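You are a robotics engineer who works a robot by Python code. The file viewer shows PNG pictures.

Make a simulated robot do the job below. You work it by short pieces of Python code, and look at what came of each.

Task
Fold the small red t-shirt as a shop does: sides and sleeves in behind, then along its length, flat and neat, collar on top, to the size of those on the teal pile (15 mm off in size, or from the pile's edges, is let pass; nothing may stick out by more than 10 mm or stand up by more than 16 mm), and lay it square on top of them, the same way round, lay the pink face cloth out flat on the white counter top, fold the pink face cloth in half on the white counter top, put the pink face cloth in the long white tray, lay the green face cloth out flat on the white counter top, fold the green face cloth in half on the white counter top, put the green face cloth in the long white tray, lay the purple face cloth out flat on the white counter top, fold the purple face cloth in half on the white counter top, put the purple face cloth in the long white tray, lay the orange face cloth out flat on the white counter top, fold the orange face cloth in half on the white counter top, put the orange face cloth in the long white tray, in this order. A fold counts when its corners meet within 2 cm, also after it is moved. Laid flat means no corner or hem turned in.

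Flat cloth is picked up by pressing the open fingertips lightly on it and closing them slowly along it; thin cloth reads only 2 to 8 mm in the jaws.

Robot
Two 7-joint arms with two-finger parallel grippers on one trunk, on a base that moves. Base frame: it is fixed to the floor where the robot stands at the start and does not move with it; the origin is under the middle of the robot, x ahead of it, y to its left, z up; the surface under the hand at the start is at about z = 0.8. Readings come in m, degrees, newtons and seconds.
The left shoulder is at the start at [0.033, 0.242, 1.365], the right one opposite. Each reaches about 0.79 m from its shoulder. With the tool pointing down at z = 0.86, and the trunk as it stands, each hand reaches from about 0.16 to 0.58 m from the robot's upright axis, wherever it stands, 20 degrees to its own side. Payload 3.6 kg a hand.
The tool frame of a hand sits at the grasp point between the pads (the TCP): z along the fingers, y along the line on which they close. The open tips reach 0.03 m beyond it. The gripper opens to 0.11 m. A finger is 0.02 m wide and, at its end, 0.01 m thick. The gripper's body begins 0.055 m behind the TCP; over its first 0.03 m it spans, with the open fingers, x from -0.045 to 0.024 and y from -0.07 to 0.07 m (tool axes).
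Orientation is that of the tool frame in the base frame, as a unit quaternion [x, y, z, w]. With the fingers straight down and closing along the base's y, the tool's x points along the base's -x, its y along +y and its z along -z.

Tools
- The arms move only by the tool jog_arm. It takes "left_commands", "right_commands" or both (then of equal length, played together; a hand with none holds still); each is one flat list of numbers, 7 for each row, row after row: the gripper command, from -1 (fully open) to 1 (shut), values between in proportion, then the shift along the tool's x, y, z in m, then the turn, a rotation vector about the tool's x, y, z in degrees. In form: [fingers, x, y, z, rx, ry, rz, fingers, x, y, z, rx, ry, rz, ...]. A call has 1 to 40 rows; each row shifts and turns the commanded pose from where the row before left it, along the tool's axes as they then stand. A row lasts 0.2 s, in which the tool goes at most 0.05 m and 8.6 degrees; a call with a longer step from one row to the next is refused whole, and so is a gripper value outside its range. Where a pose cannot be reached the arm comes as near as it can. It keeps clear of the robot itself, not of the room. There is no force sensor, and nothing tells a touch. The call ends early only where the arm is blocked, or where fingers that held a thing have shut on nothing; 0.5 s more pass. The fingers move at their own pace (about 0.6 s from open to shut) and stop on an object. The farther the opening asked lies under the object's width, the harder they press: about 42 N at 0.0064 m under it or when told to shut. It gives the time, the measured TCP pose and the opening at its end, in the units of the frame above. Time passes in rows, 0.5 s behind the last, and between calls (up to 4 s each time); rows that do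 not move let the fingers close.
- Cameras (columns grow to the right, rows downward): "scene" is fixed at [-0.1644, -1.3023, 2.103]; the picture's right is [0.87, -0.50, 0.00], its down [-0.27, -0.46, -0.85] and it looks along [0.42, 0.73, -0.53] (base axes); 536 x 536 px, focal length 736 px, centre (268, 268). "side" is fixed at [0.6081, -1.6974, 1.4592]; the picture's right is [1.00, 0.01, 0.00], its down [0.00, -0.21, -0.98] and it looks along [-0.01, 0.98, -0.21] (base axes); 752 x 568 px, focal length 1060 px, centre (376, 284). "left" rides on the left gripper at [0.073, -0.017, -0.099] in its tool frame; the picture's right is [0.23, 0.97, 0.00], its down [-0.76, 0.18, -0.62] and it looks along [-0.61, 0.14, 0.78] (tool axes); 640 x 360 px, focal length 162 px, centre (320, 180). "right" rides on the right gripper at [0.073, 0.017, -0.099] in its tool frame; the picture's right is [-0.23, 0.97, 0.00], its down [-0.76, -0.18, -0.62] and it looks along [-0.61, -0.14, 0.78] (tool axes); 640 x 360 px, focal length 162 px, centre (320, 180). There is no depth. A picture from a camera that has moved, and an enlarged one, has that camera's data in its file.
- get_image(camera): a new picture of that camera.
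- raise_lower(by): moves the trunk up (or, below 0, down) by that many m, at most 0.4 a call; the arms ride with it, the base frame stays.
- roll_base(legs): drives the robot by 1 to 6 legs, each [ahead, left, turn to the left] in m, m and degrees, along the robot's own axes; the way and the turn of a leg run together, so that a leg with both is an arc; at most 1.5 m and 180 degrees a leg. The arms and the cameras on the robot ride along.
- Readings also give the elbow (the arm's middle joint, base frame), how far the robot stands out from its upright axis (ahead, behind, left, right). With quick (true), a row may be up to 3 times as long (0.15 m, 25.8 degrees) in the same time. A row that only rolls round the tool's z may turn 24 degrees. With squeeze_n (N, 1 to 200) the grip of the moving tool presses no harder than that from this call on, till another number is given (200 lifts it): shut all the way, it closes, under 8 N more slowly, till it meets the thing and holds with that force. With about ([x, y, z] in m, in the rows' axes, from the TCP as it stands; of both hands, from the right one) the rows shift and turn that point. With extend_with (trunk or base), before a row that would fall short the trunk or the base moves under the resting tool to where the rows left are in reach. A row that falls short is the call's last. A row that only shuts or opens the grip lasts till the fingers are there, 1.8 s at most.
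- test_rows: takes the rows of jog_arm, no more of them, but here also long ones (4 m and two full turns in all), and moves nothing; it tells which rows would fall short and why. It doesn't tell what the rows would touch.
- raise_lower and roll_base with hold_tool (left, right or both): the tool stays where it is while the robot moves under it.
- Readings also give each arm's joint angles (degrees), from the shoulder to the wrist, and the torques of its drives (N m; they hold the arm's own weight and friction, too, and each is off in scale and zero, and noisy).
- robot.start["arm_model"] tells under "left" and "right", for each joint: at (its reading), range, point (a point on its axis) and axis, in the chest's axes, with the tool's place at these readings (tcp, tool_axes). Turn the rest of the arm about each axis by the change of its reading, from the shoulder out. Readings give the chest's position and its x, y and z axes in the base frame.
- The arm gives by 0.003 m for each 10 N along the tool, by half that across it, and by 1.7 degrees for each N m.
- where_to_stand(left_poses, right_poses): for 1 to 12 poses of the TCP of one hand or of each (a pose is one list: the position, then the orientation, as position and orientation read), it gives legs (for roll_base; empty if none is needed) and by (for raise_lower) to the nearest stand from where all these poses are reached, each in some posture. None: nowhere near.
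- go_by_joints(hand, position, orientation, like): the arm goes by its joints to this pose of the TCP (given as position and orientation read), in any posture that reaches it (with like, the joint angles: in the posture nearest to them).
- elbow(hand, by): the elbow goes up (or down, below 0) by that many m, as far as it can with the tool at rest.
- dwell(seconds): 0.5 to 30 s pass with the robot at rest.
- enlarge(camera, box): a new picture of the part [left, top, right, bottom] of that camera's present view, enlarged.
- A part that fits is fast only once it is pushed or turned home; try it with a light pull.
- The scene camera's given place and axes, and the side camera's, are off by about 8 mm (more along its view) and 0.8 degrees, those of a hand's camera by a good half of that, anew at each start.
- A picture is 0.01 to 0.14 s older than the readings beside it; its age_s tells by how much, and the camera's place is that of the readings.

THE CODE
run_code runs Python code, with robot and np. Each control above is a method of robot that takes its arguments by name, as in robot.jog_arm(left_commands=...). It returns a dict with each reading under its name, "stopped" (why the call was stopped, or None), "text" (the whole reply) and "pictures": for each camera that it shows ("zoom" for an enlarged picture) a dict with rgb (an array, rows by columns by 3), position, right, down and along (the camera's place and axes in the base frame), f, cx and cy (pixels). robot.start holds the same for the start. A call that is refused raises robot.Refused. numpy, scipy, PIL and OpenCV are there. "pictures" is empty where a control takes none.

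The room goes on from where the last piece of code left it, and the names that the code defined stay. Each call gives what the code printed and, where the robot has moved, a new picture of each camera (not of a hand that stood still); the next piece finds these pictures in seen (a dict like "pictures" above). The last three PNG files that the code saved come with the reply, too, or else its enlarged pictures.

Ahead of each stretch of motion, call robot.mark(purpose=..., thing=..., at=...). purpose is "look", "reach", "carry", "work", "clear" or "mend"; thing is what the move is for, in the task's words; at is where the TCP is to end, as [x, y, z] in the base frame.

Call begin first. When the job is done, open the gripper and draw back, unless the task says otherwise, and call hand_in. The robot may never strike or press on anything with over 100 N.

Request:
begin()

```text
The code runs in /workdir/runs/start0.
t: 0.0
left_position: [0.4462, 0.3308, 1.401]
left_orientation: [-0.003, 1.0, -0.001, -0.002]
left_width: 0.1102
left_joint angles: [138.2, 48.9, -116.8, 85.7, 163.8, -127.9, 78.6]
left_joint torques: [12.91, -3.86, 5.14, -2.31, -0.15, 0.08, -0.08]
left_elbow: [0.1979, 0.4601, 1.5179]
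right_position: [0.3302, -0.1073, 1.3698]
right_orientation: [-0.002, 1.0, -0.003, -0.003]
right_width: 0.1102
right_joint angles: [119.4, 32.2, -83.2, 112.7, -103.4, 124.8, -139.4]
right_joint torques: [11.68, -0.48, 6.63, -4.39, 0.03, 0.04, 0.13]
right_elbow: [0.2791, -0.384, 1.4969]
trunk travel left (down, up): [-0.479, 0.284]
robot x, y, heading: [-0.0039, 0.0005, 0.3]
stands out: [0.5, 0.3, 0.53, 0.45]
chest position: [0.0131, 0.0002, 1.3656]
chest axes: [[0.9994, 0.0, -0.0353], [0.0, 1.0, -0.0001], [0.0353, 0.0001, 0.9994]]
at 0 s; pictures: scene, right, left, side
```

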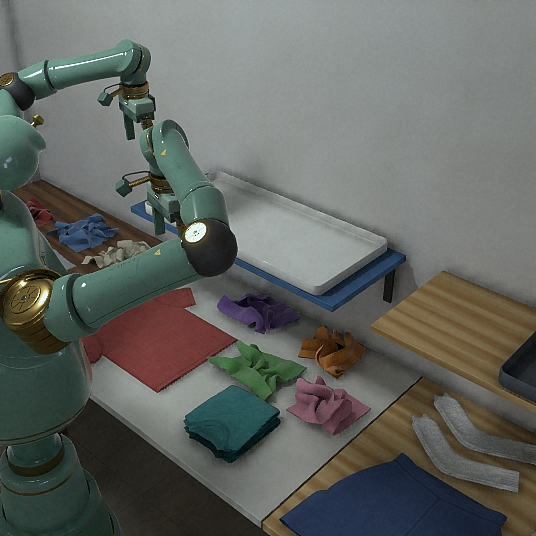

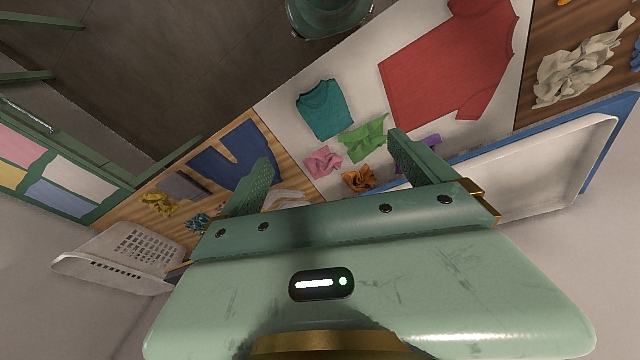

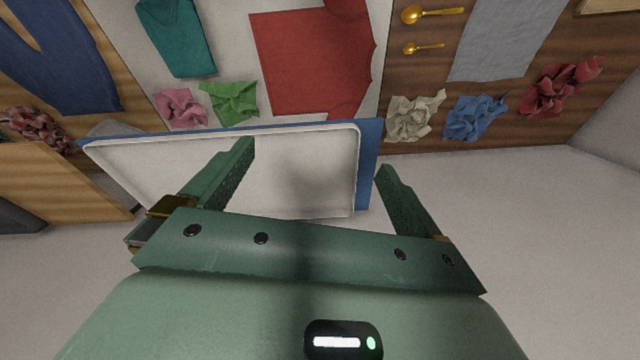

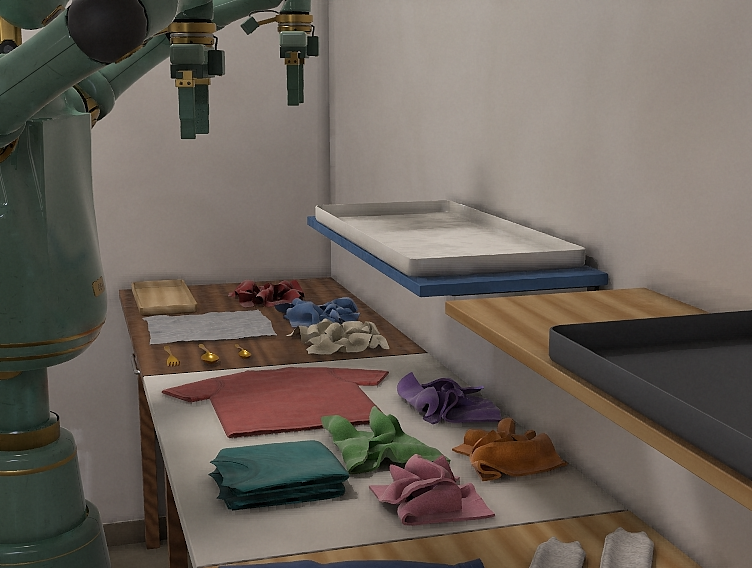

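```python
import json
s=robot.start
print(s.keys())
print(s['arm_model'])
for k,v in s['pictures'].items():
    print(k,{a:(b if a!='rgb' else b.shape) for a,b in v.items()})
from PIL import Image
def save(p,name,scale=1):
    im=Image.fromarray(p['rgb'] if isinstance(p,dict) else p)
    if scale!=1: im=im.resize((int(im.width*scale),int(im.height*scale)),Image.LANCZOS)
    im.save(name)
r=robot.enlarge(camera='scene',box=[60,260,300,500]); print(r['text']); z1=r['pictures']['zoom']; print({a:(b if a!='rgb' else b.shape) for a,b in z1.items()})
r=robot.enlarge(camera='side',box=[130,340,430,540]); z2=r['pictures']['zoom']
r=robot.enlarge(camera='side',box=[300,340,600,540]); z3=r['pictures']['zoom']
```

```text
dict_keys(['stopped', 'text', 't', 'left_position', 'left_orientation', 'left_width', 'left_joint angles', 'left_joint torques', 'left_elbow', 'right_position', 'right_orientation', 'right_width', 'right_joint angles', 'right_joint torques', 'right_elbow', 'trunk travel left (down, up)', 'robot x, y, heading', 'stands out', 'chest position', 'chest axes', 'pictures', 'arm_model'])
{'left': {'at': [138.18, 48.91, -116.8, 85.66, 163.81, -127.86, 78.61], 'range': [[-66.0, 170.0], [-23.0, 147.0], [-147.0, 147.0], [2.0, 144.0], [-164.0, 164.0], [-164.0, 164.0], [-172.0, 172.0]], 'point': [[0.0194, 0.1736, 0.0003], [0.0194, 0.2416, 0.0003], [0.0604, 0.3121, 0.0461], [0.179, 0.4596, 0.159], [0.2651, 0.4342, 0.1947], [0.4248, 0.3308, 0.2412], [0.4266, 0.3307, 0.1862]], 'axis': [[0.0, -1.0, -0.0001], [-0.7455, -0.0001, 0.6665], [-0.4381, -0.7536, -0.49], [0.4389, 0.2964, -0.8482], [-0.8154, 0.528, -0.2374], [-0.864, -0.1746, 0.4723], [-0.0328, 0.001, 0.9995]], 'slides': [False, False, False, False, False, False, False], 'tcp': [0.4311, 0.3306, 0.0513], 'tool_axes': [[-0.9995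, -0.0048, -0.0328], [-0.0048, 1.0, -0.0011], [0.0328, -0.001, -0.9995]]}, 'right': {'at': [119.36, 32.23, -83.24, 112.71, -103.37, 124.81, -139.36], 'range': [[-66.0, 170.0], [-23.0, 147.0], [-147.0, 147.0], [2.0, 144.0], [-164.0, 164.0], [-164.0, 164.0], [-172.0, 172.0]], 'point': [[0.0194, -0.1738, 0.0002], [0.0194, -0.2418, 0.0002], [0.0884, -0.2917, 0.0391], [0.2612, -0.3837, 0.1403], [0.2937, -0.2982, 0.1716], [0.3109, -0.1062, 0.2057], [0.3124, -0.1065, 0.1507]], 'axis': [[0.0, -1.0, -0.0001], [0.4906, 0.0001, -0.8714], [0.7371, -0.5333, 0.415], [-0.5419, -0.0996, 0.8345], [0.0879, 0.9808, 0.1742], [-0.5517, 0.6518, -0.5204], [0.0286, -0.0065, -0.9996]], 'slides': [False, False, False, False, False, False, False], 'tcp': [0.3163, -0.1074, 0.0158], 'tool_axes': [[-0.9996, -0.0035, -0.0286], [-0.0034, 1.0, -0.0066], [0.0286, -0.0065, -0.9996]]}}
scene {'position': array([-0.1644, -1.3023,  2.103 ]), 'right': array([ 0.8663, -0.4996,  0.    ]), 'down': array([-0.2665, -0.4621, -0.8458]), 'along': array([ 0.4226,  0.7327, -0.5335]), 'f': 736.3, 'cx': 268.0, 'cy': 268.0, 'age_s': 0.047, 'rgb': (536, 536, 3)}
right {'position': array([ 0.2581, -0.0905,  1.4702]), 'right': array([ 0.2232,  0.9747, -0.0069]), 'down': array([ 0.7676, -0.1715,  0.6177]), 'along': array([ 0.6009, -0.1431, -0.7864]), 'f': 162.2, 'cx': 320.0, 'cy': 180.0, 'age_s': 0.05, 'rgb': (360, 640, 3)}
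left {'position': array([0.373 , 0.3137, 1.5001]), 'right': array([-0.2323,  0.9726,  0.0014]), 'down': array([0.7632, 0.1815, 0.6202]), 'along': array([ 0.603 ,  0.1451, -0.7844]), 'f': 162.2, 'cx': 320.0, 'cy': 180.0, 'age_s': 0.04, 'rgb': (360, 640, 3)}
side {'position': array([ 0.6081, -1.6974,  1.4592]), 'right': array([1.    , 0.0072, 0.    ]), 'down': array([ 0.0015, -0.2059, -0.9786]), 'along': array([-0.007 ,  0.9785, -0.2059]), 'f': 1059.9, 'cx': 376.0, 'cy': 284.0, 'age_s': 0.039, 'rgb': (568, 752, 3)}
2.23 times; it has an f, cx and cy of its own
{'position': array([-0.1644, -1.3023,  2.103 ]), 'right': array([ 0.8663, -0.4996,  0.    ]), 'down': array([-0.2665, -0.4621, -0.8458]), 'along': array([ 0.4226,  0.7327, -0.5335]), 'f': 1644.5, 'cx': 464.5, 'cy': 17.9, 'age_s': 0.047, 'rgb': (536, 536, 3)}
at 0 s; pictures: 002_zoom.png, 003_zoom.png, 004_zoom.png
```

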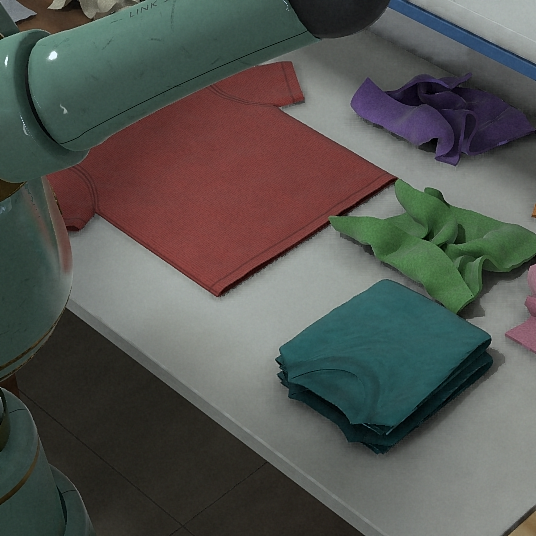

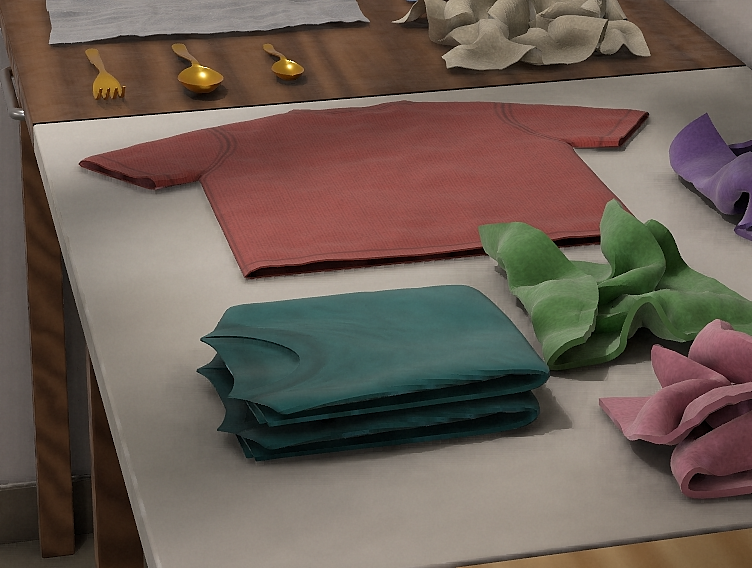

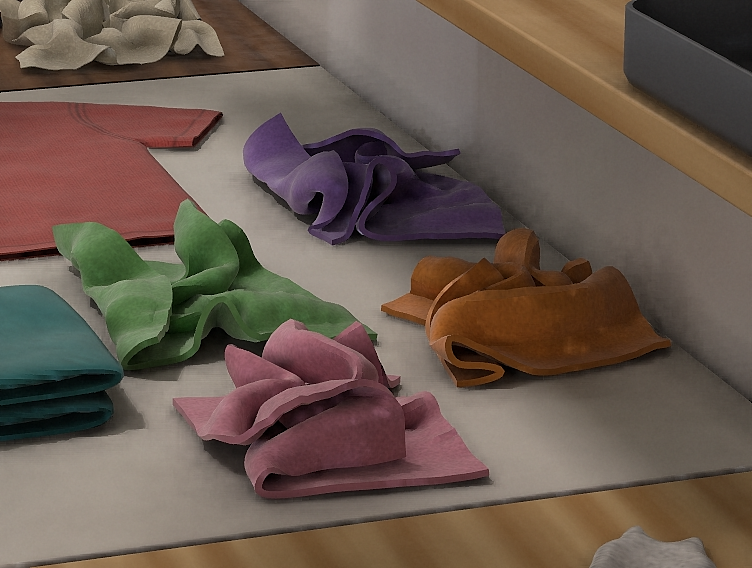

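```python
import cv2, numpy as np
from scipy.spatial.transform import Rotation as Rot, Slerp
np.set_printoptions(precision=4,suppress=True,linewidth=150)
def proj(p,X):
    X=np.asarray(X,float); d=X-p['position']
    z=d@p['along']
    return np.stack([p['cx']+p['f']*(d@p['right'])/z, p['cy']+p['f']*(d@p['down'])/z],-1)
def ray(p,u,v):
    d=p['along']+p['right']*(u-p['cx'])/p['f']+p['down']*(v-p['cy'])/p['f']
    return d/np.linalg.norm(d)
def bp(p,u,v,z=0.8):
    d=ray(p,u,v); t=(z-p['position'][2])/d[2]
    return p['position']+t*d
def tri(obs):
    A=np.zeros((3,3)); b=np.zeros(3)
    for p,u,v in obs:
        d=ray(p,u,v); M=np.eye(3)-np.outer(d,d); A+=M; b+=M@p['position']
    X=np.linalg.solve(A,b)
    return X,[np.round(np.linalg.norm(np.cross(X-p['position'],ray(p,u,v))),4) for p,u,v in obs]
def topdown(p,xr=(0.15,0.9),yr=(-0.6,0.6),z=0.8,res=0.001,grid=0.05,name=None,lab=True):
    # image: up=+x, left=+y
    ys=np.arange(yr[1],yr[0],-res); xs=np.arange(xr[1],xr[0],-res)
    Y,X=np.meshgrid(ys,xs)
    P=np.stack([X,Y,np.full_like(X,z)],-1)
    uv=proj(p,P).astype(np.float32)
    bad=((P-p['position'])@p['along'])<=0.01
    uv[bad]=-1000
    im=cv2.remap(p['rgb'],uv[...,0]-0.5,uv[...,1]-0.5,cv2.INTER_CUBIC)
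    im=np.ascontiguousarray(im)
    if grid:
        ov=im.copy()
        for x in np.arange(np.ceil(xr[0]/grid-1e-6)*grid,xr[1],grid):
            r=int(round((xr[1]-x)/res)); cv2.line(ov,(0,r),(im.shape[1],r),(255,255,0),1)
        for y in np.arange(np.ceil(yr[0]/grid-1e-6)*grid,yr[1],grid):
            c=int(round((yr[1]-y)/res)); cv2.line(ov,(c,0),(c,im.shape[0]),(255,255,0),1)
        im=cv2.addWeighted(ov,0.25,im,0.75,0)
        for x in np.arange(np.ceil(xr[0]/grid-1e-6)*grid,xr[1],grid):
            r=int(round((xr[1]-x)/res)); cv2.putText(im,'%.2f'%x,(2,r-2),cv2.FONT_HERSHEY_SIMPLEX,0.4,(255,255,255),1,cv2.LINE_AA)
        for y in np.arange(np.ceil(yr[0]/grid-1e-6)*grid,yr[1],grid):
            c=int(round((yr[1]-y)/res)); cv2.putText(im,'%.2f'%y,(c-16,12),cv2.FONT_HERSHEY_SIMPLEX,0.4,(255,255,255),1,cv2.LINE_AA)
    if name: Image.fromarray(im).save(name)
    return im
S0=robot.start['pictures']
zl=robot.enlarge(camera='left',box=[100,0,420,180])['pictures']['zoom']
zr=robot.enlarge(camera='right',box=[240,0,560,200])['pictures']['zoom']
zs=robot.enlarge(camera='scene',box=[60,220,400,536])['pictures']['zoom']
topdown(zl,name='a.png');topdown(zr,name='b.png');topdown(zs,name='c.png');
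```

```text
at 0 s; pictures: a.png, b.png, c.png
```

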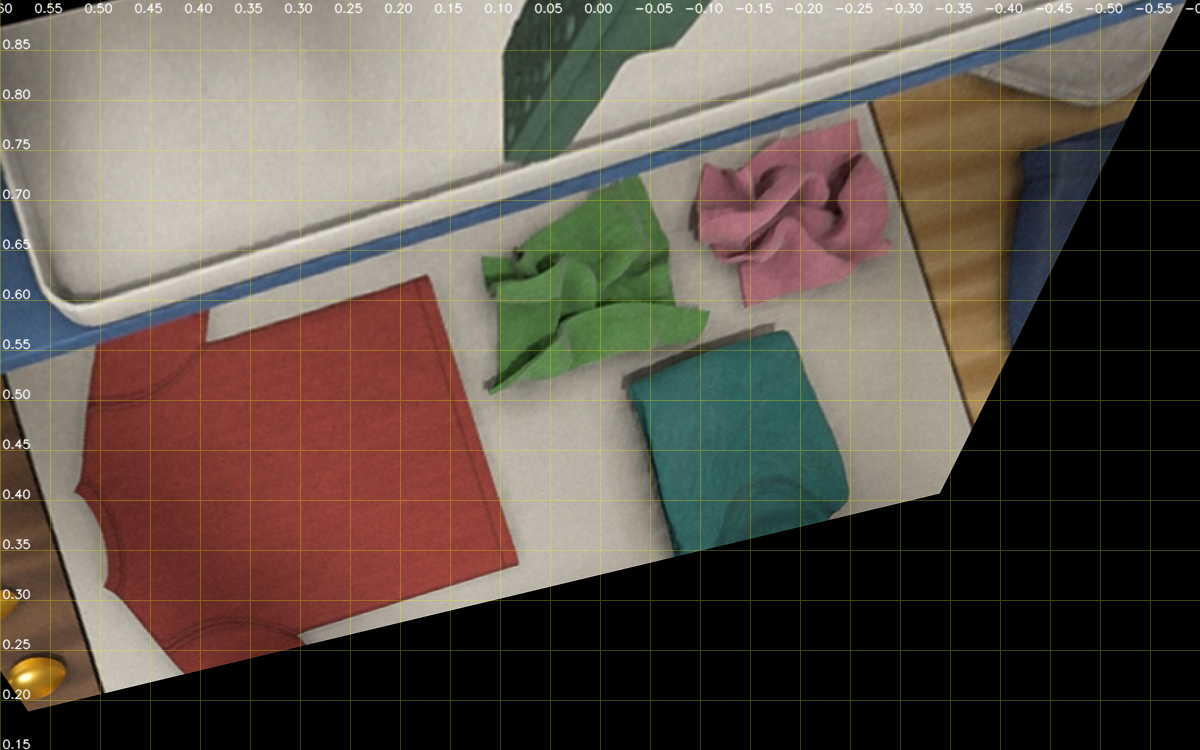

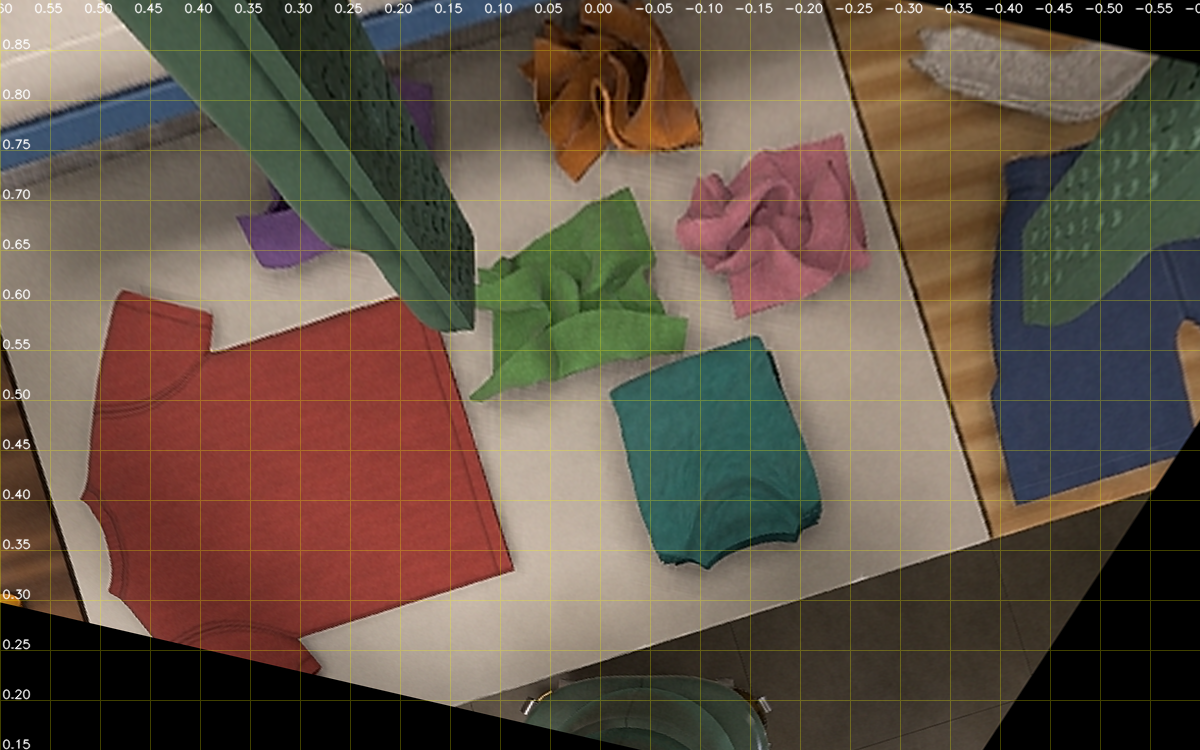

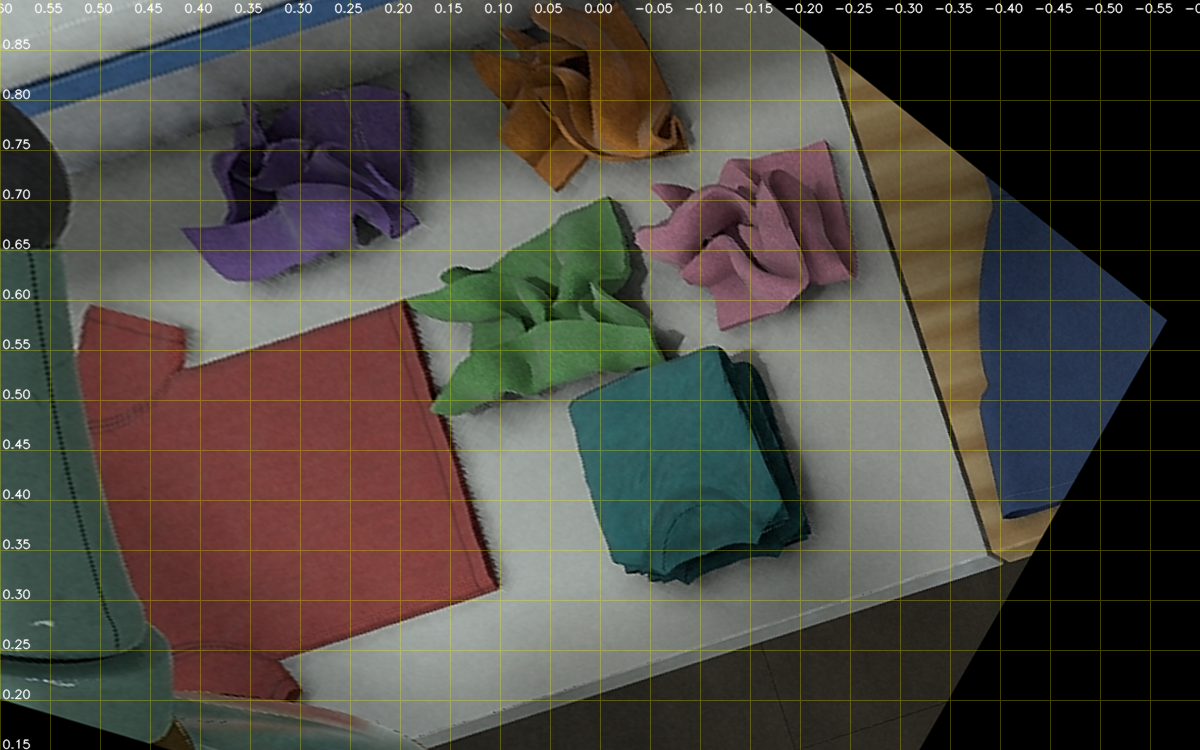

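```python
e1=robot.enlarge(camera='scene',box=[290,220,420,350])['pictures']['zoom']
e2=robot.enlarge(camera='side',box=[290,170,630,330])['pictures']['zoom']
e3=robot.enlarge(camera='scene',box=[120,150,250,280])['pictures']['zoom']
```

```text
at 0 s; pictures: 008_zoom.png, 009_zoom.png, 010_zoom.png
```

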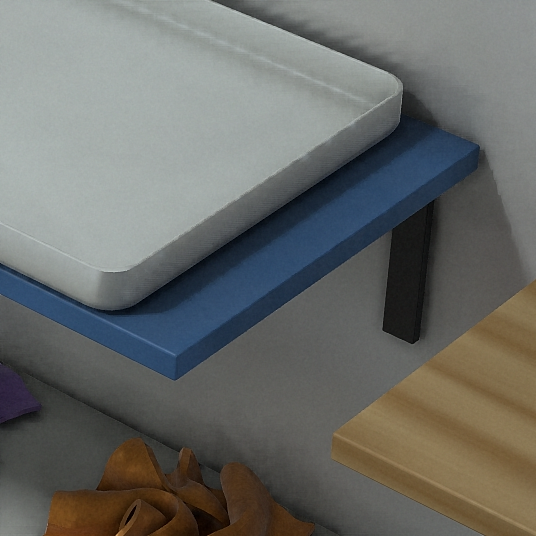

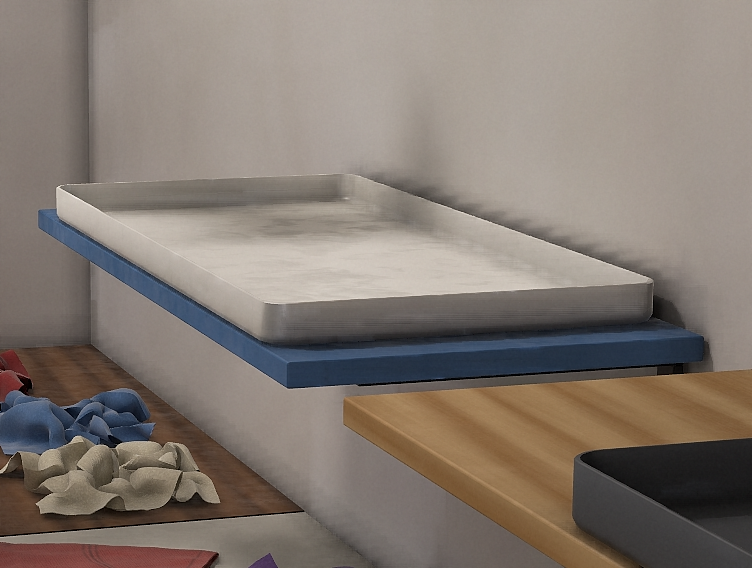

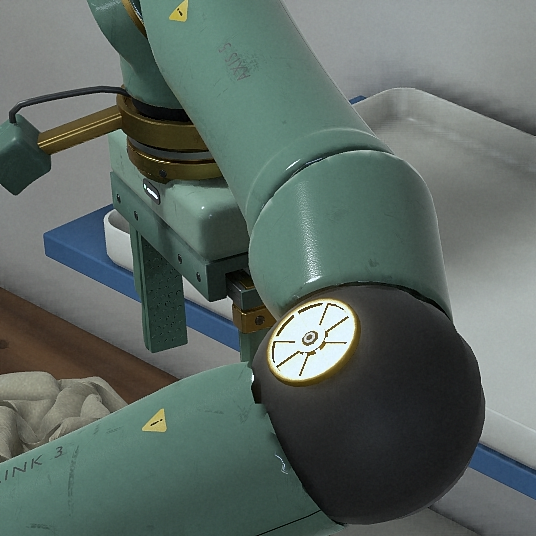

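```python
e4=robot.enlarge(camera='scene',box=[175,370,290,470])['pictures']['zoom']
e5=robot.enlarge(camera='side',box=[195,420,365,525])['pictures']['zoom']
e6=robot.enlarge(camera='right',box=[270,65,390,150])['pictures']['zoom']
```

```text
at 0 s; pictures: 011_zoom.png, 012_zoom.png, 013_zoom.png
```

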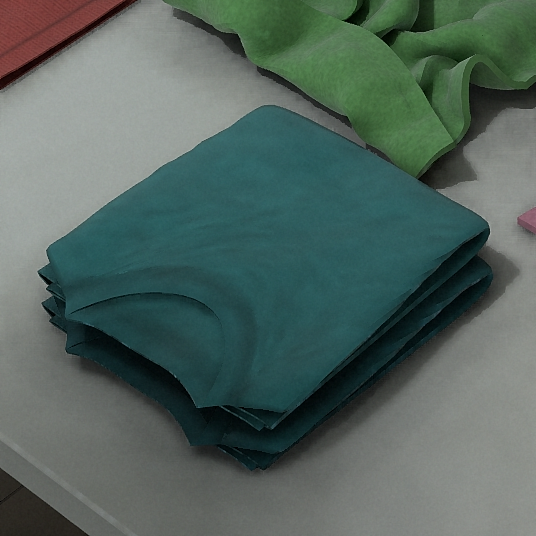

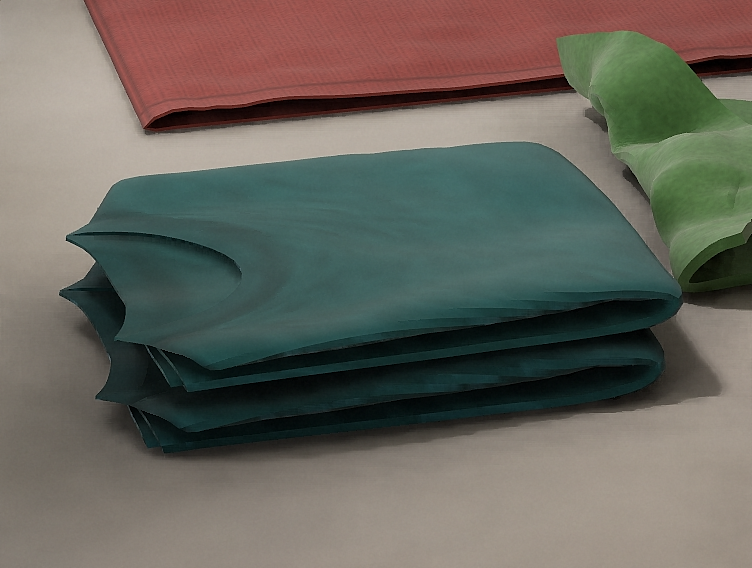

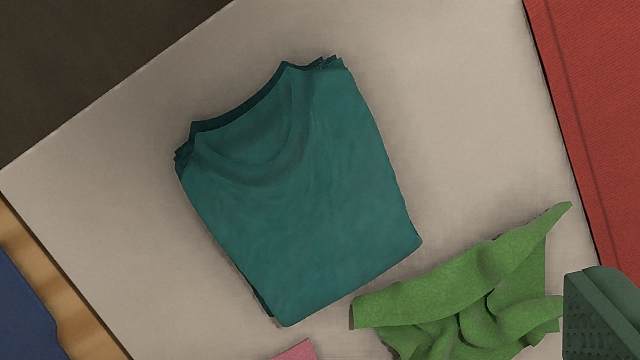

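```python
h1=robot.enlarge(camera='right',box=[340,0,580,135])['pictures']['zoom']
h2=robot.enlarge(camera='left',box=[190,0,430,135])['pictures']['zoom']
h3=robot.enlarge(camera='left',box=[60,0,300,135])['pictures']['zoom']
```

```text
at 0 s; pictures: 014_zoom.png, 015_zoom.png, 016_zoom.png
```

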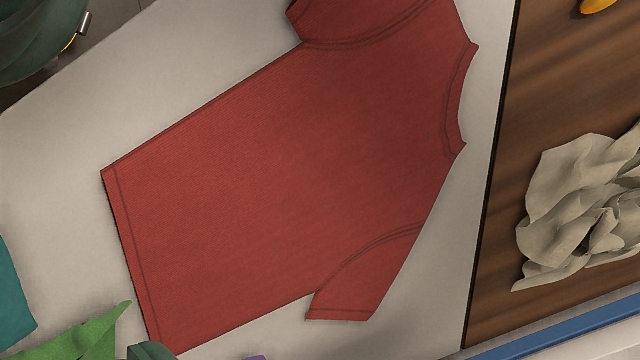

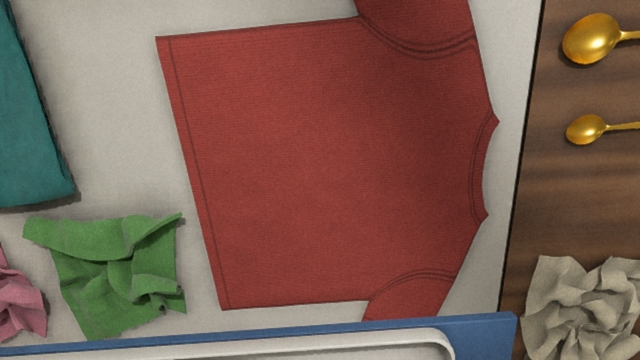

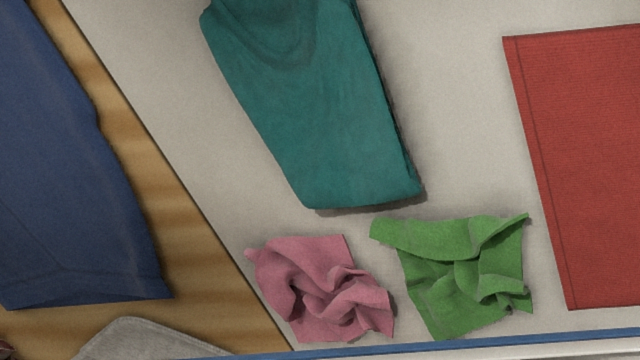

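```python
from scipy.optimize import least_squares
PI={'z1':(z1,'scene'),'z2':(z2,'side'),'z3':(z3,'side'),'h1':(h1,'right'),'h2':(h2,'left'),'h3':(h3,'left'),'e1':(e1,'scene'),'e2':(e2,'side'),'e3':(e3,'scene'),'e4':(e4,'scene'),'e5':(e5,'side'),'e6':(e6,'right'),'S':(S0['side'],'side'),'C':(S0['scene'],'scene')}
OB={'A':[('z1',218,295),('z2',246,277),('h1',100,171),('h2',156,37),('e5',144,130)],
'B':[('z1',397,179),('h2',220,310)],
'C':[('z1',281,107),('z2',570,143),('h1',319,290),('h2',369,300)],
'D':[('z1',96,212),('z2',201,178),('h1',303,41),('h2',358,16)],
'E':[('z1',304,101),('z2',621,148),('h1',305,319)],
'F':[('z1',290,61),('z2',649,111),('h1',368,320)],
'G':[('h1',466,143),('h2',488,216),('z2',408,101)],
'H':[('h1',478,45),('h2',499,122),('z2',295,110)],
'gt':[('z1',329,218),('h1',131,301),('h2',180,212),('e5',557,40),('e6',571,203)],
'pk':[('z3',174,399),('e4',517,219),('e6',308,337),('h3',342,235)],
'shFR':[('e1',176,356),('e2',288,363)],
'shBR':[('e1',479,146),('e2',704,336)],
'shFL':[('e3',44,233),('e2',38,210),('h2',514,313)],
'nL':[('e4',66,316),('e5',66,237),('e6',287,67)],
'nR':[('e4',197,408),('e5',115,340),('e6',195,134)],
'woodsh':[('e1',332,433),('e2',344,398)],
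}
cams=['scene','side','left','right']
sig={'scene':(0.008,0.8),'side':(0.008,0.8),'left':(0.005,0.5),'right':(0.005,0.5)}
def corr(p,c):
    R=Rot.from_rotvec(c[3:]).as_matrix()
    q=dict(p); q['position']=p['position']+c[:3]
    for k in ('right','down','along'): q[k]=R@p[k]
    return q
names=list(OB)
X0=np.array([tri([(PI[a][0],u,v) for a,u,v in OB[n]])[0] for n in names])
def res(x):
    cs={c:x[6*i:6*i+6] for i,c in enumerate(cams)}; X=x[24:].reshape(-1,3); out=[]
    for n,P in zip(names,X):
        for a,u,v in OB[n]:
            out+=list((proj(corr(PI[a][0],cs[PI[a][1]]),P)-[u+.5,v+.5])/1.5)
    for c in cams: out+=list(cs[c][:3]/sig[c][0]*1.5)+list(np.degrees(cs[c][3:])/sig[c][1]*1.5)
    return np.array(out)
sol=least_squares(res,np.r_[np.zeros(24),X0.ravel()],loss='soft_l1')
CC={c:sol.x[6*i:6*i+6] for i,c in enumerate(cams)}
for c in cams: print(c,CC[c][:3],np.degrees(CC[c][3:]))
for n,P in zip(names,sol.x[24:].reshape(-1,3)):
    print(n,P,[ (a,np.round(proj(corr(PI[a][0],CC[PI[a][1]]),P)-[u+.5,v+.5],1).tolist()) for a,u,v in OB[n]])
```

```text
scene [ 0.0003 -0.0002  0.0005] [-0.2785 -0.1715 -0.7521]
side [ 0.0056  0.0022 -0.0019] [-0.1785 -0.0016  0.1677]
left [-0.001   0.0022 -0.0036] [ 0.054   0.0585 -0.3561]
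right [-0.0007 -0.004   0.0062] [ 0.1369 -0.1128 -0.4102]
A [0.3328 0.0861 0.7971] [('z1', [-1.2, 1.8]), ('z2', [-0.9, 0.6]), ('h1', [-0.4, -0.6]), ('h2', [-0.1, 0.1]), ('e5', [1.5, -0.7])]
B [0.6214 0.1731 0.7988] [('z1', [0.6, -0.3]), ('h2', [0.3, -0.7])]
C [0.5549 0.3966 0.7996] [('z1', [-5.3, -1.0]), ('z2', [0.3, 0.2]), ('h1', [-1.1, 0.7]), ('h2', [0.1, -0.2])]
D [0.2651 0.3064 0.7982] [('z1', [-0.5, -0.7]), ('z2', [-0.6, 0.1]), ('h1', [-0.3, 0.2]), ('h2', [0.0, 0.5])]
E [0.5963 0.3911 0.7971] [('z1', [1.0, -0.4]), ('z2', [-0.4, 0.2]), ('h1', [0.3, -0.2])]
F [0.6193 0.4833 0.801 ] [('z1', [0.8, 0.1]), ('z2', [-0.5, 0.2]), ('h1', [0.6, 0.4])]
G [0.4098 0.5288 0.7956] [('h1', [0.7, 0.6]), ('h2', [-0.4, -0.4]), ('z2', [-0.1, 0.3])]
H [0.314  0.4993 0.796 ] [('h1', [0.9, 0.5]), ('h2', [-0.9, 0.7]), ('z2', [-1.2, 0.4])]
gt [0.4967 0.1201 0.8236] [('z1', [-0.6, -0.2]), ('h1', [-0.4, -0.7]), ('h2', [0.3, -0.2]), ('e5', [0.9, -0.3]), ('e6', [-1.0, -1.1])]
pk [ 0.5875 -0.1404  0.8016] [('z3', [-0.8, 0.5]), ('e4', [0.2, -0.1]), ('e6', [0.9, 3.0]), ('h3', [0.1, -0.8])]
shFR [ 0.6623 -0.209   1.1369] [('e1', [0.1, -0.1]), ('e2', [-0.1, 0.1])]
shBR [ 0.9493 -0.1212  1.1375] [('e1', [0.1, -0.1]), ('e2', [-0.1, 0.2])]
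shFL [0.4497 0.4757 1.1364] [('e3', [0.7, 1.2]), ('e2', [-0.2, -1.3]), ('h2', [0.7, 0.0])]
nL [ 0.3338 -0.1074  0.8279] [('e4', [-0.5, 0.7]), ('e5', [0.8, -0.4]), ('e6', [-0.4, -0.4])]
nR [ 0.3644 -0.1951  0.8252] [('e4', [0.3, -0.6]), ('e5', [-0.3, 0.3]), ('e6', [-0.1, -0.1])]
woodsh [ 0.6933 -0.3087  1.1368] [('e1', [0.0, -0.0]), ('e2', [-0.0, 0.0])]
at 0 s; pictures: none, as the robot has not moved
```

```python
TH=np.radians(17.2)
RC=Rot.from_euler('z',TH).as_matrix()
def W(p): return RC@np.asarray(p,float)      # counter (u,v,z) -> base
def C(p): return RC.T@np.asarray(p,float)
BA={n:P for n,P in zip(names,sol.x[24:].reshape(-1,3))}
for n,P in BA.items(): print(n,C(P))
def toC(p):
    q=dict(p)
    for k in ('position','right','down','along'): q[k]=RC.T@p[k]
    return q
# hand camera corrections in camera-own axes
def own(p): return np.stack([p['right'],p['down'],p['along']],1)
HC={c:np.r_[own(S0[c]).T@CC[c][:3],own(S0[c]).T@CC[c][3:]] for c in ('left','right')}
def fix(p,cam):
    if cam in ('scene','side'): return toC(corr(p,CC[cam]))
    M=own(p); return toC(corr(p,np.r_[M@HC[cam][:3],M@HC[cam][3:]]))
topdown(fix(h1,'right'),xr=(0.2,0.8),yr=(-0.1,0.45),z=0.8,res=0.0007,name='a.png')
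topdown(fix(e6,'right'),xr=(0.24,0.54),yr=(-0.38,-0.08),z=0.835,res=0.0004,grid=0.02,name='b.png')
topdown(fix(e4,'scene'),xr=(0.24,0.54),yr=(-0.38,-0.08),z=0.835,res=0.0004,grid=0.02,name='c.png');
```

```text
A [ 0.3434 -0.0162  0.7971]
B [ 0.6448 -0.0184  0.7988]
C [0.6473 0.2148 0.7996]
D [0.3439 0.2143 0.7982]
E [0.6853 0.1972 0.7971]
F [0.7345 0.2786 0.801 ]
G [0.5478 0.384  0.7956]
H [0.4476 0.3841 0.796 ]
gt [ 0.51   -0.0322  0.8236]
pk [ 0.5197 -0.3078  0.8016]
shFR [ 0.5709 -0.3955  1.1369]
shBR [ 0.871  -0.3965  1.1375]
shFL [0.5703 0.3215 1.1364]
nL [ 0.2871 -0.2013  0.8279]
nR [ 0.2904 -0.2941  0.8252]
woodsh [ 0.571  -0.4999  1.1368]
at 0 s; pictures: a.png, b.png, c.png
```

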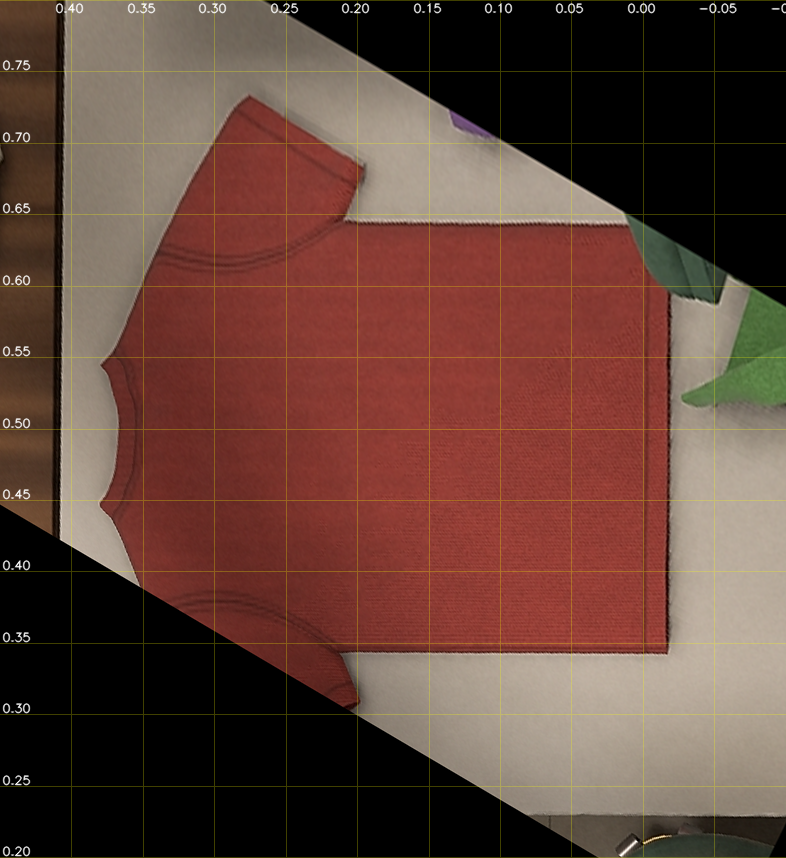

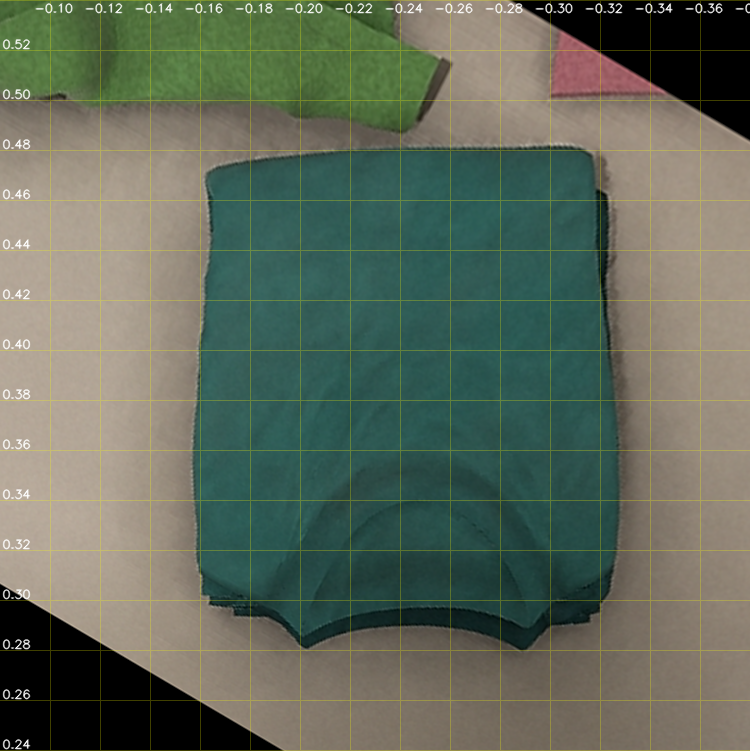

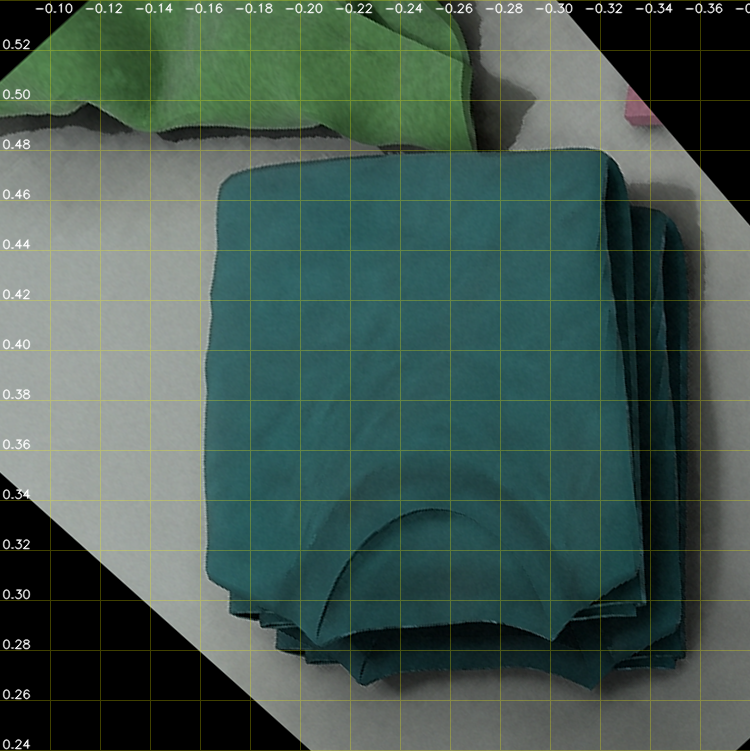

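```python
AM=robot.start['arm_model']
def fk_chest(hand,q):
    m=AM[hand]; R=np.eye(3); t=np.zeros(3); pts=[]; axs=[]
    for i in range(7):
        a=np.array(m['axis'][i]); a/=np.linalg.norm(a); p=np.array(m['point'][i])
        pts.append(R@p+t); axs.append(R@a)
        Ri=Rot.from_rotvec(a*np.radians(q[i]-m['at'][i])).as_matrix()
        t=R@(p-Ri@p)+t; R=R@Ri
    return R@np.array(m['tcp'])+t, R@np.array(m['tool_axes']).T, np.array(pts), np.array(axs)
for h in ('left','right'):
    p,R,pts,axs=fk_chest(h,[0]*7); print(h,p,'\n',R,'\n',pts,'\n',axs)
w1=robot.enlarge(camera='scene',box=[70,30,190,150])['pictures']['zoom']
w2=robot.enlarge(camera='side',box=[140,0,340,150])['pictures']['zoom']
w3=robot.enlarge(camera='scene',box=[0,100,268,536])['pictures']['zoom']
```

```text
left [ 0.0197  0.2417 -0.7896] 
 [[-1.      0.0001  0.0003]
 [ 0.0001  1.      0.0001]
 [-0.0003  0.0002 -1.    ]] 
 [[ 0.0194  0.1736  0.0003]
 [ 0.0194  0.2416  0.0003]
 [ 0.0194  0.2416 -0.0932]
 [ 0.0486  0.2416 -0.3117]
 [ 0.0195  0.2417 -0.4038]
 [ 0.0195  0.2417 -0.5996]
 [ 0.0196  0.2417 -0.6546]] 
 [[ 0.     -1.     -0.0001]
 [ 1.     -0.      0.0004]
 [-0.0003 -0.0001  1.    ]
 [-0.     -1.     -0.0001]
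 [-0.0003 -0.0001  1.    ]
 [-0.0002 -0.866   0.5001]
 [-0.0003 -0.0001  1.    ]]
right [ 0.0198 -0.2418 -0.7898] 
 [[-1.      0.      0.0004]
 [ 0.0001  1.      0.0001]
 [-0.0004  0.0001 -1.    ]] 
 [[ 0.0194 -0.1738  0.0002]
 [ 0.0194 -0.2418  0.0002]
 [ 0.0195 -0.2418 -0.0934]
 [ 0.0487 -0.2417 -0.3119]
 [ 0.0196 -0.2417 -0.404 ]
 [ 0.0196 -0.2417 -0.5998]
 [ 0.0197 -0.2417 -0.6548]] 
 [[ 0.     -1.     -0.0001]
 [-1.      0.     -0.0003]
 [ 0.0004  0.0002 -1.    ]
 [ 0.     -1.     -0.0002]
 [ 0.0003  0.0001 -1.    ]
 [ 0.0002 -0.8659 -0.5002]
 [ 0.0004  0.0001 -1.    ]]
at 0 s; pictures: 017_zoom.png, 018_zoom.png, 019_zoom.png
```

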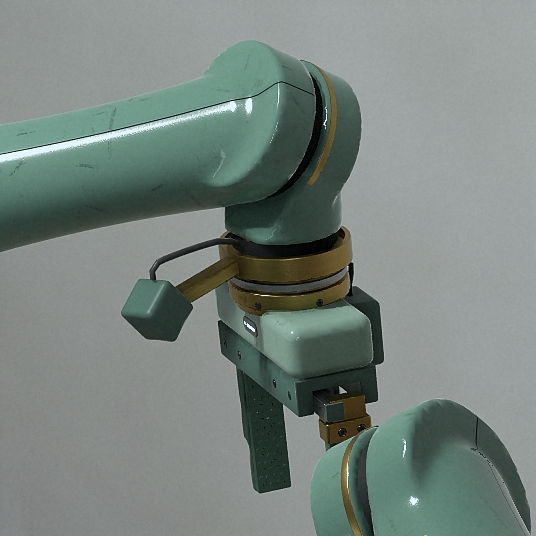

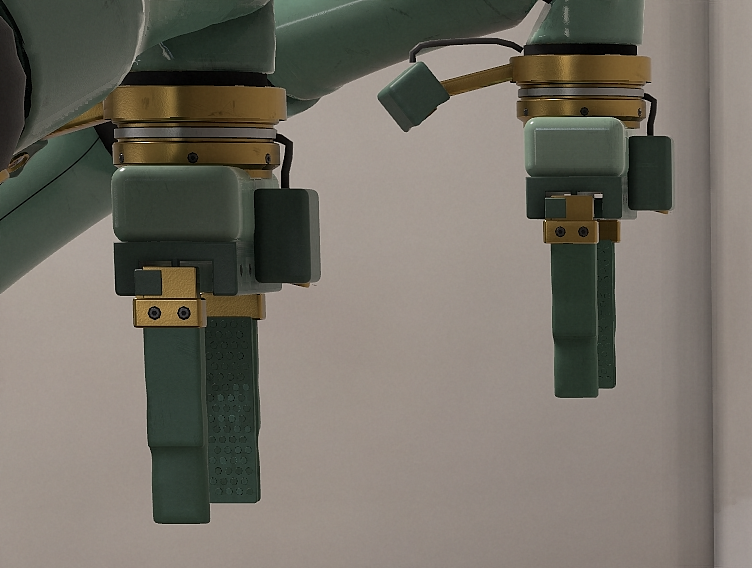

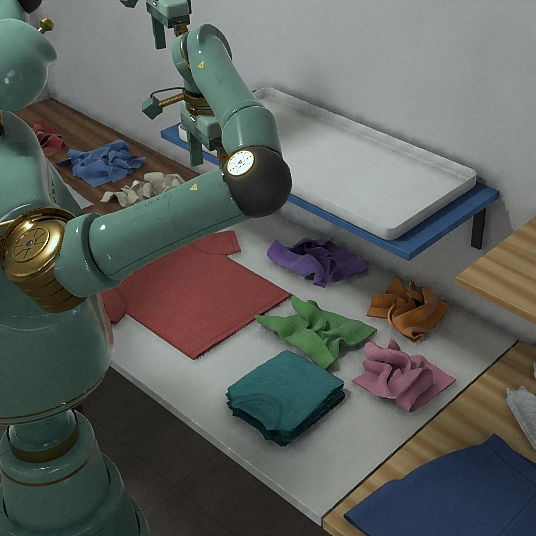

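```python
def ori(a,lean=0,b=180):
    a=np.radians(a); x=np.array([np.cos(a),np.sin(a),0]); z=np.array([0,0,-1.]); R=np.stack([x,np.cross(z,x),z],1)
    d=np.array([np.cos(np.radians(b)),np.sin(np.radians(b)),0])
    return Rot.from_rotvec(np.cross([0,0,1],d)*np.radians(lean)).as_matrix()@R
def pose_from_tip(tip,R): return np.asarray(tip,float)-0.03*R[:,2]
def wpose(tip,R): return list(W(pose_from_tip(tip,R)))+list(Rot.from_matrix(RC@R).as_quat())
ZT=0.797
Lp=[wpose([0.28,0.26,ZT],ori(90,10)),wpose([0.52,0.26,ZT+.02],ori(90,20,0)),wpose([0.70,0.25,ZT],ori(90,20)),wpose([0.45,0.25,ZT+.02],ori(90,40))]
Rp=[wpose([0.36,0.0,ZT],ori(-90,10)),wpose([0.45,0.0,ZT+.02],ori(-90,20,0)),wpose([0.63,0.0,ZT],ori(-90,10)),wpose([0.54,0.0,ZT+.02],ori(-90,40))]
print(robot.where_to_stand(left_poses=Lp,right_poses=Rp))
print(robot.where_to_stand(left_poses=Lp[2:3],right_poses=Rp[2:3]))
help(robot)
```

```text
{'stopped': None, 'text': 'legs: [[0.075, 0.075, 0.0], [0.0, 0.0, 15.0]]\nby: -0.1', 'legs': [[0.075, 0.075, 0.0], [0.0, 0.0, 15.0]], 'by': -0.1, 'pictures': {}}
{'stopped': None, 'text': 'legs: [[0.075, 0.225, 0.0]]\nby: -0.2', 'legs': [[0.075, 0.225, 0.0]], 'by': -0.2, 'pictures': {}}
Help on Robot in module __main__ object:

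class Robot(builtins.object)
 |  Methods defined here:
 |
 |  __copy__ lambda self, *memo
 |
 |  __deepcopy__ lambda self, *memo
 |
 |  __getattr__(self, name)
 |
 |  __init__(self)
 |      Initialize self.  See help(type(self)) for accurate signature.
 |
 |  ----------------------------------------------------------------------
 |  Data descriptors defined here:
 |
 |  __dict__
 |      dictionary for instance variables
 |
 |  __weakref__
 |      list of weak references to the object
 |
 |  ----------------------------------------------------------------------
 |  Data and other attributes defined here:
 |
 |  Refused = <class '__main__.Refused'>
at 0 s; pictures: scene, side
```

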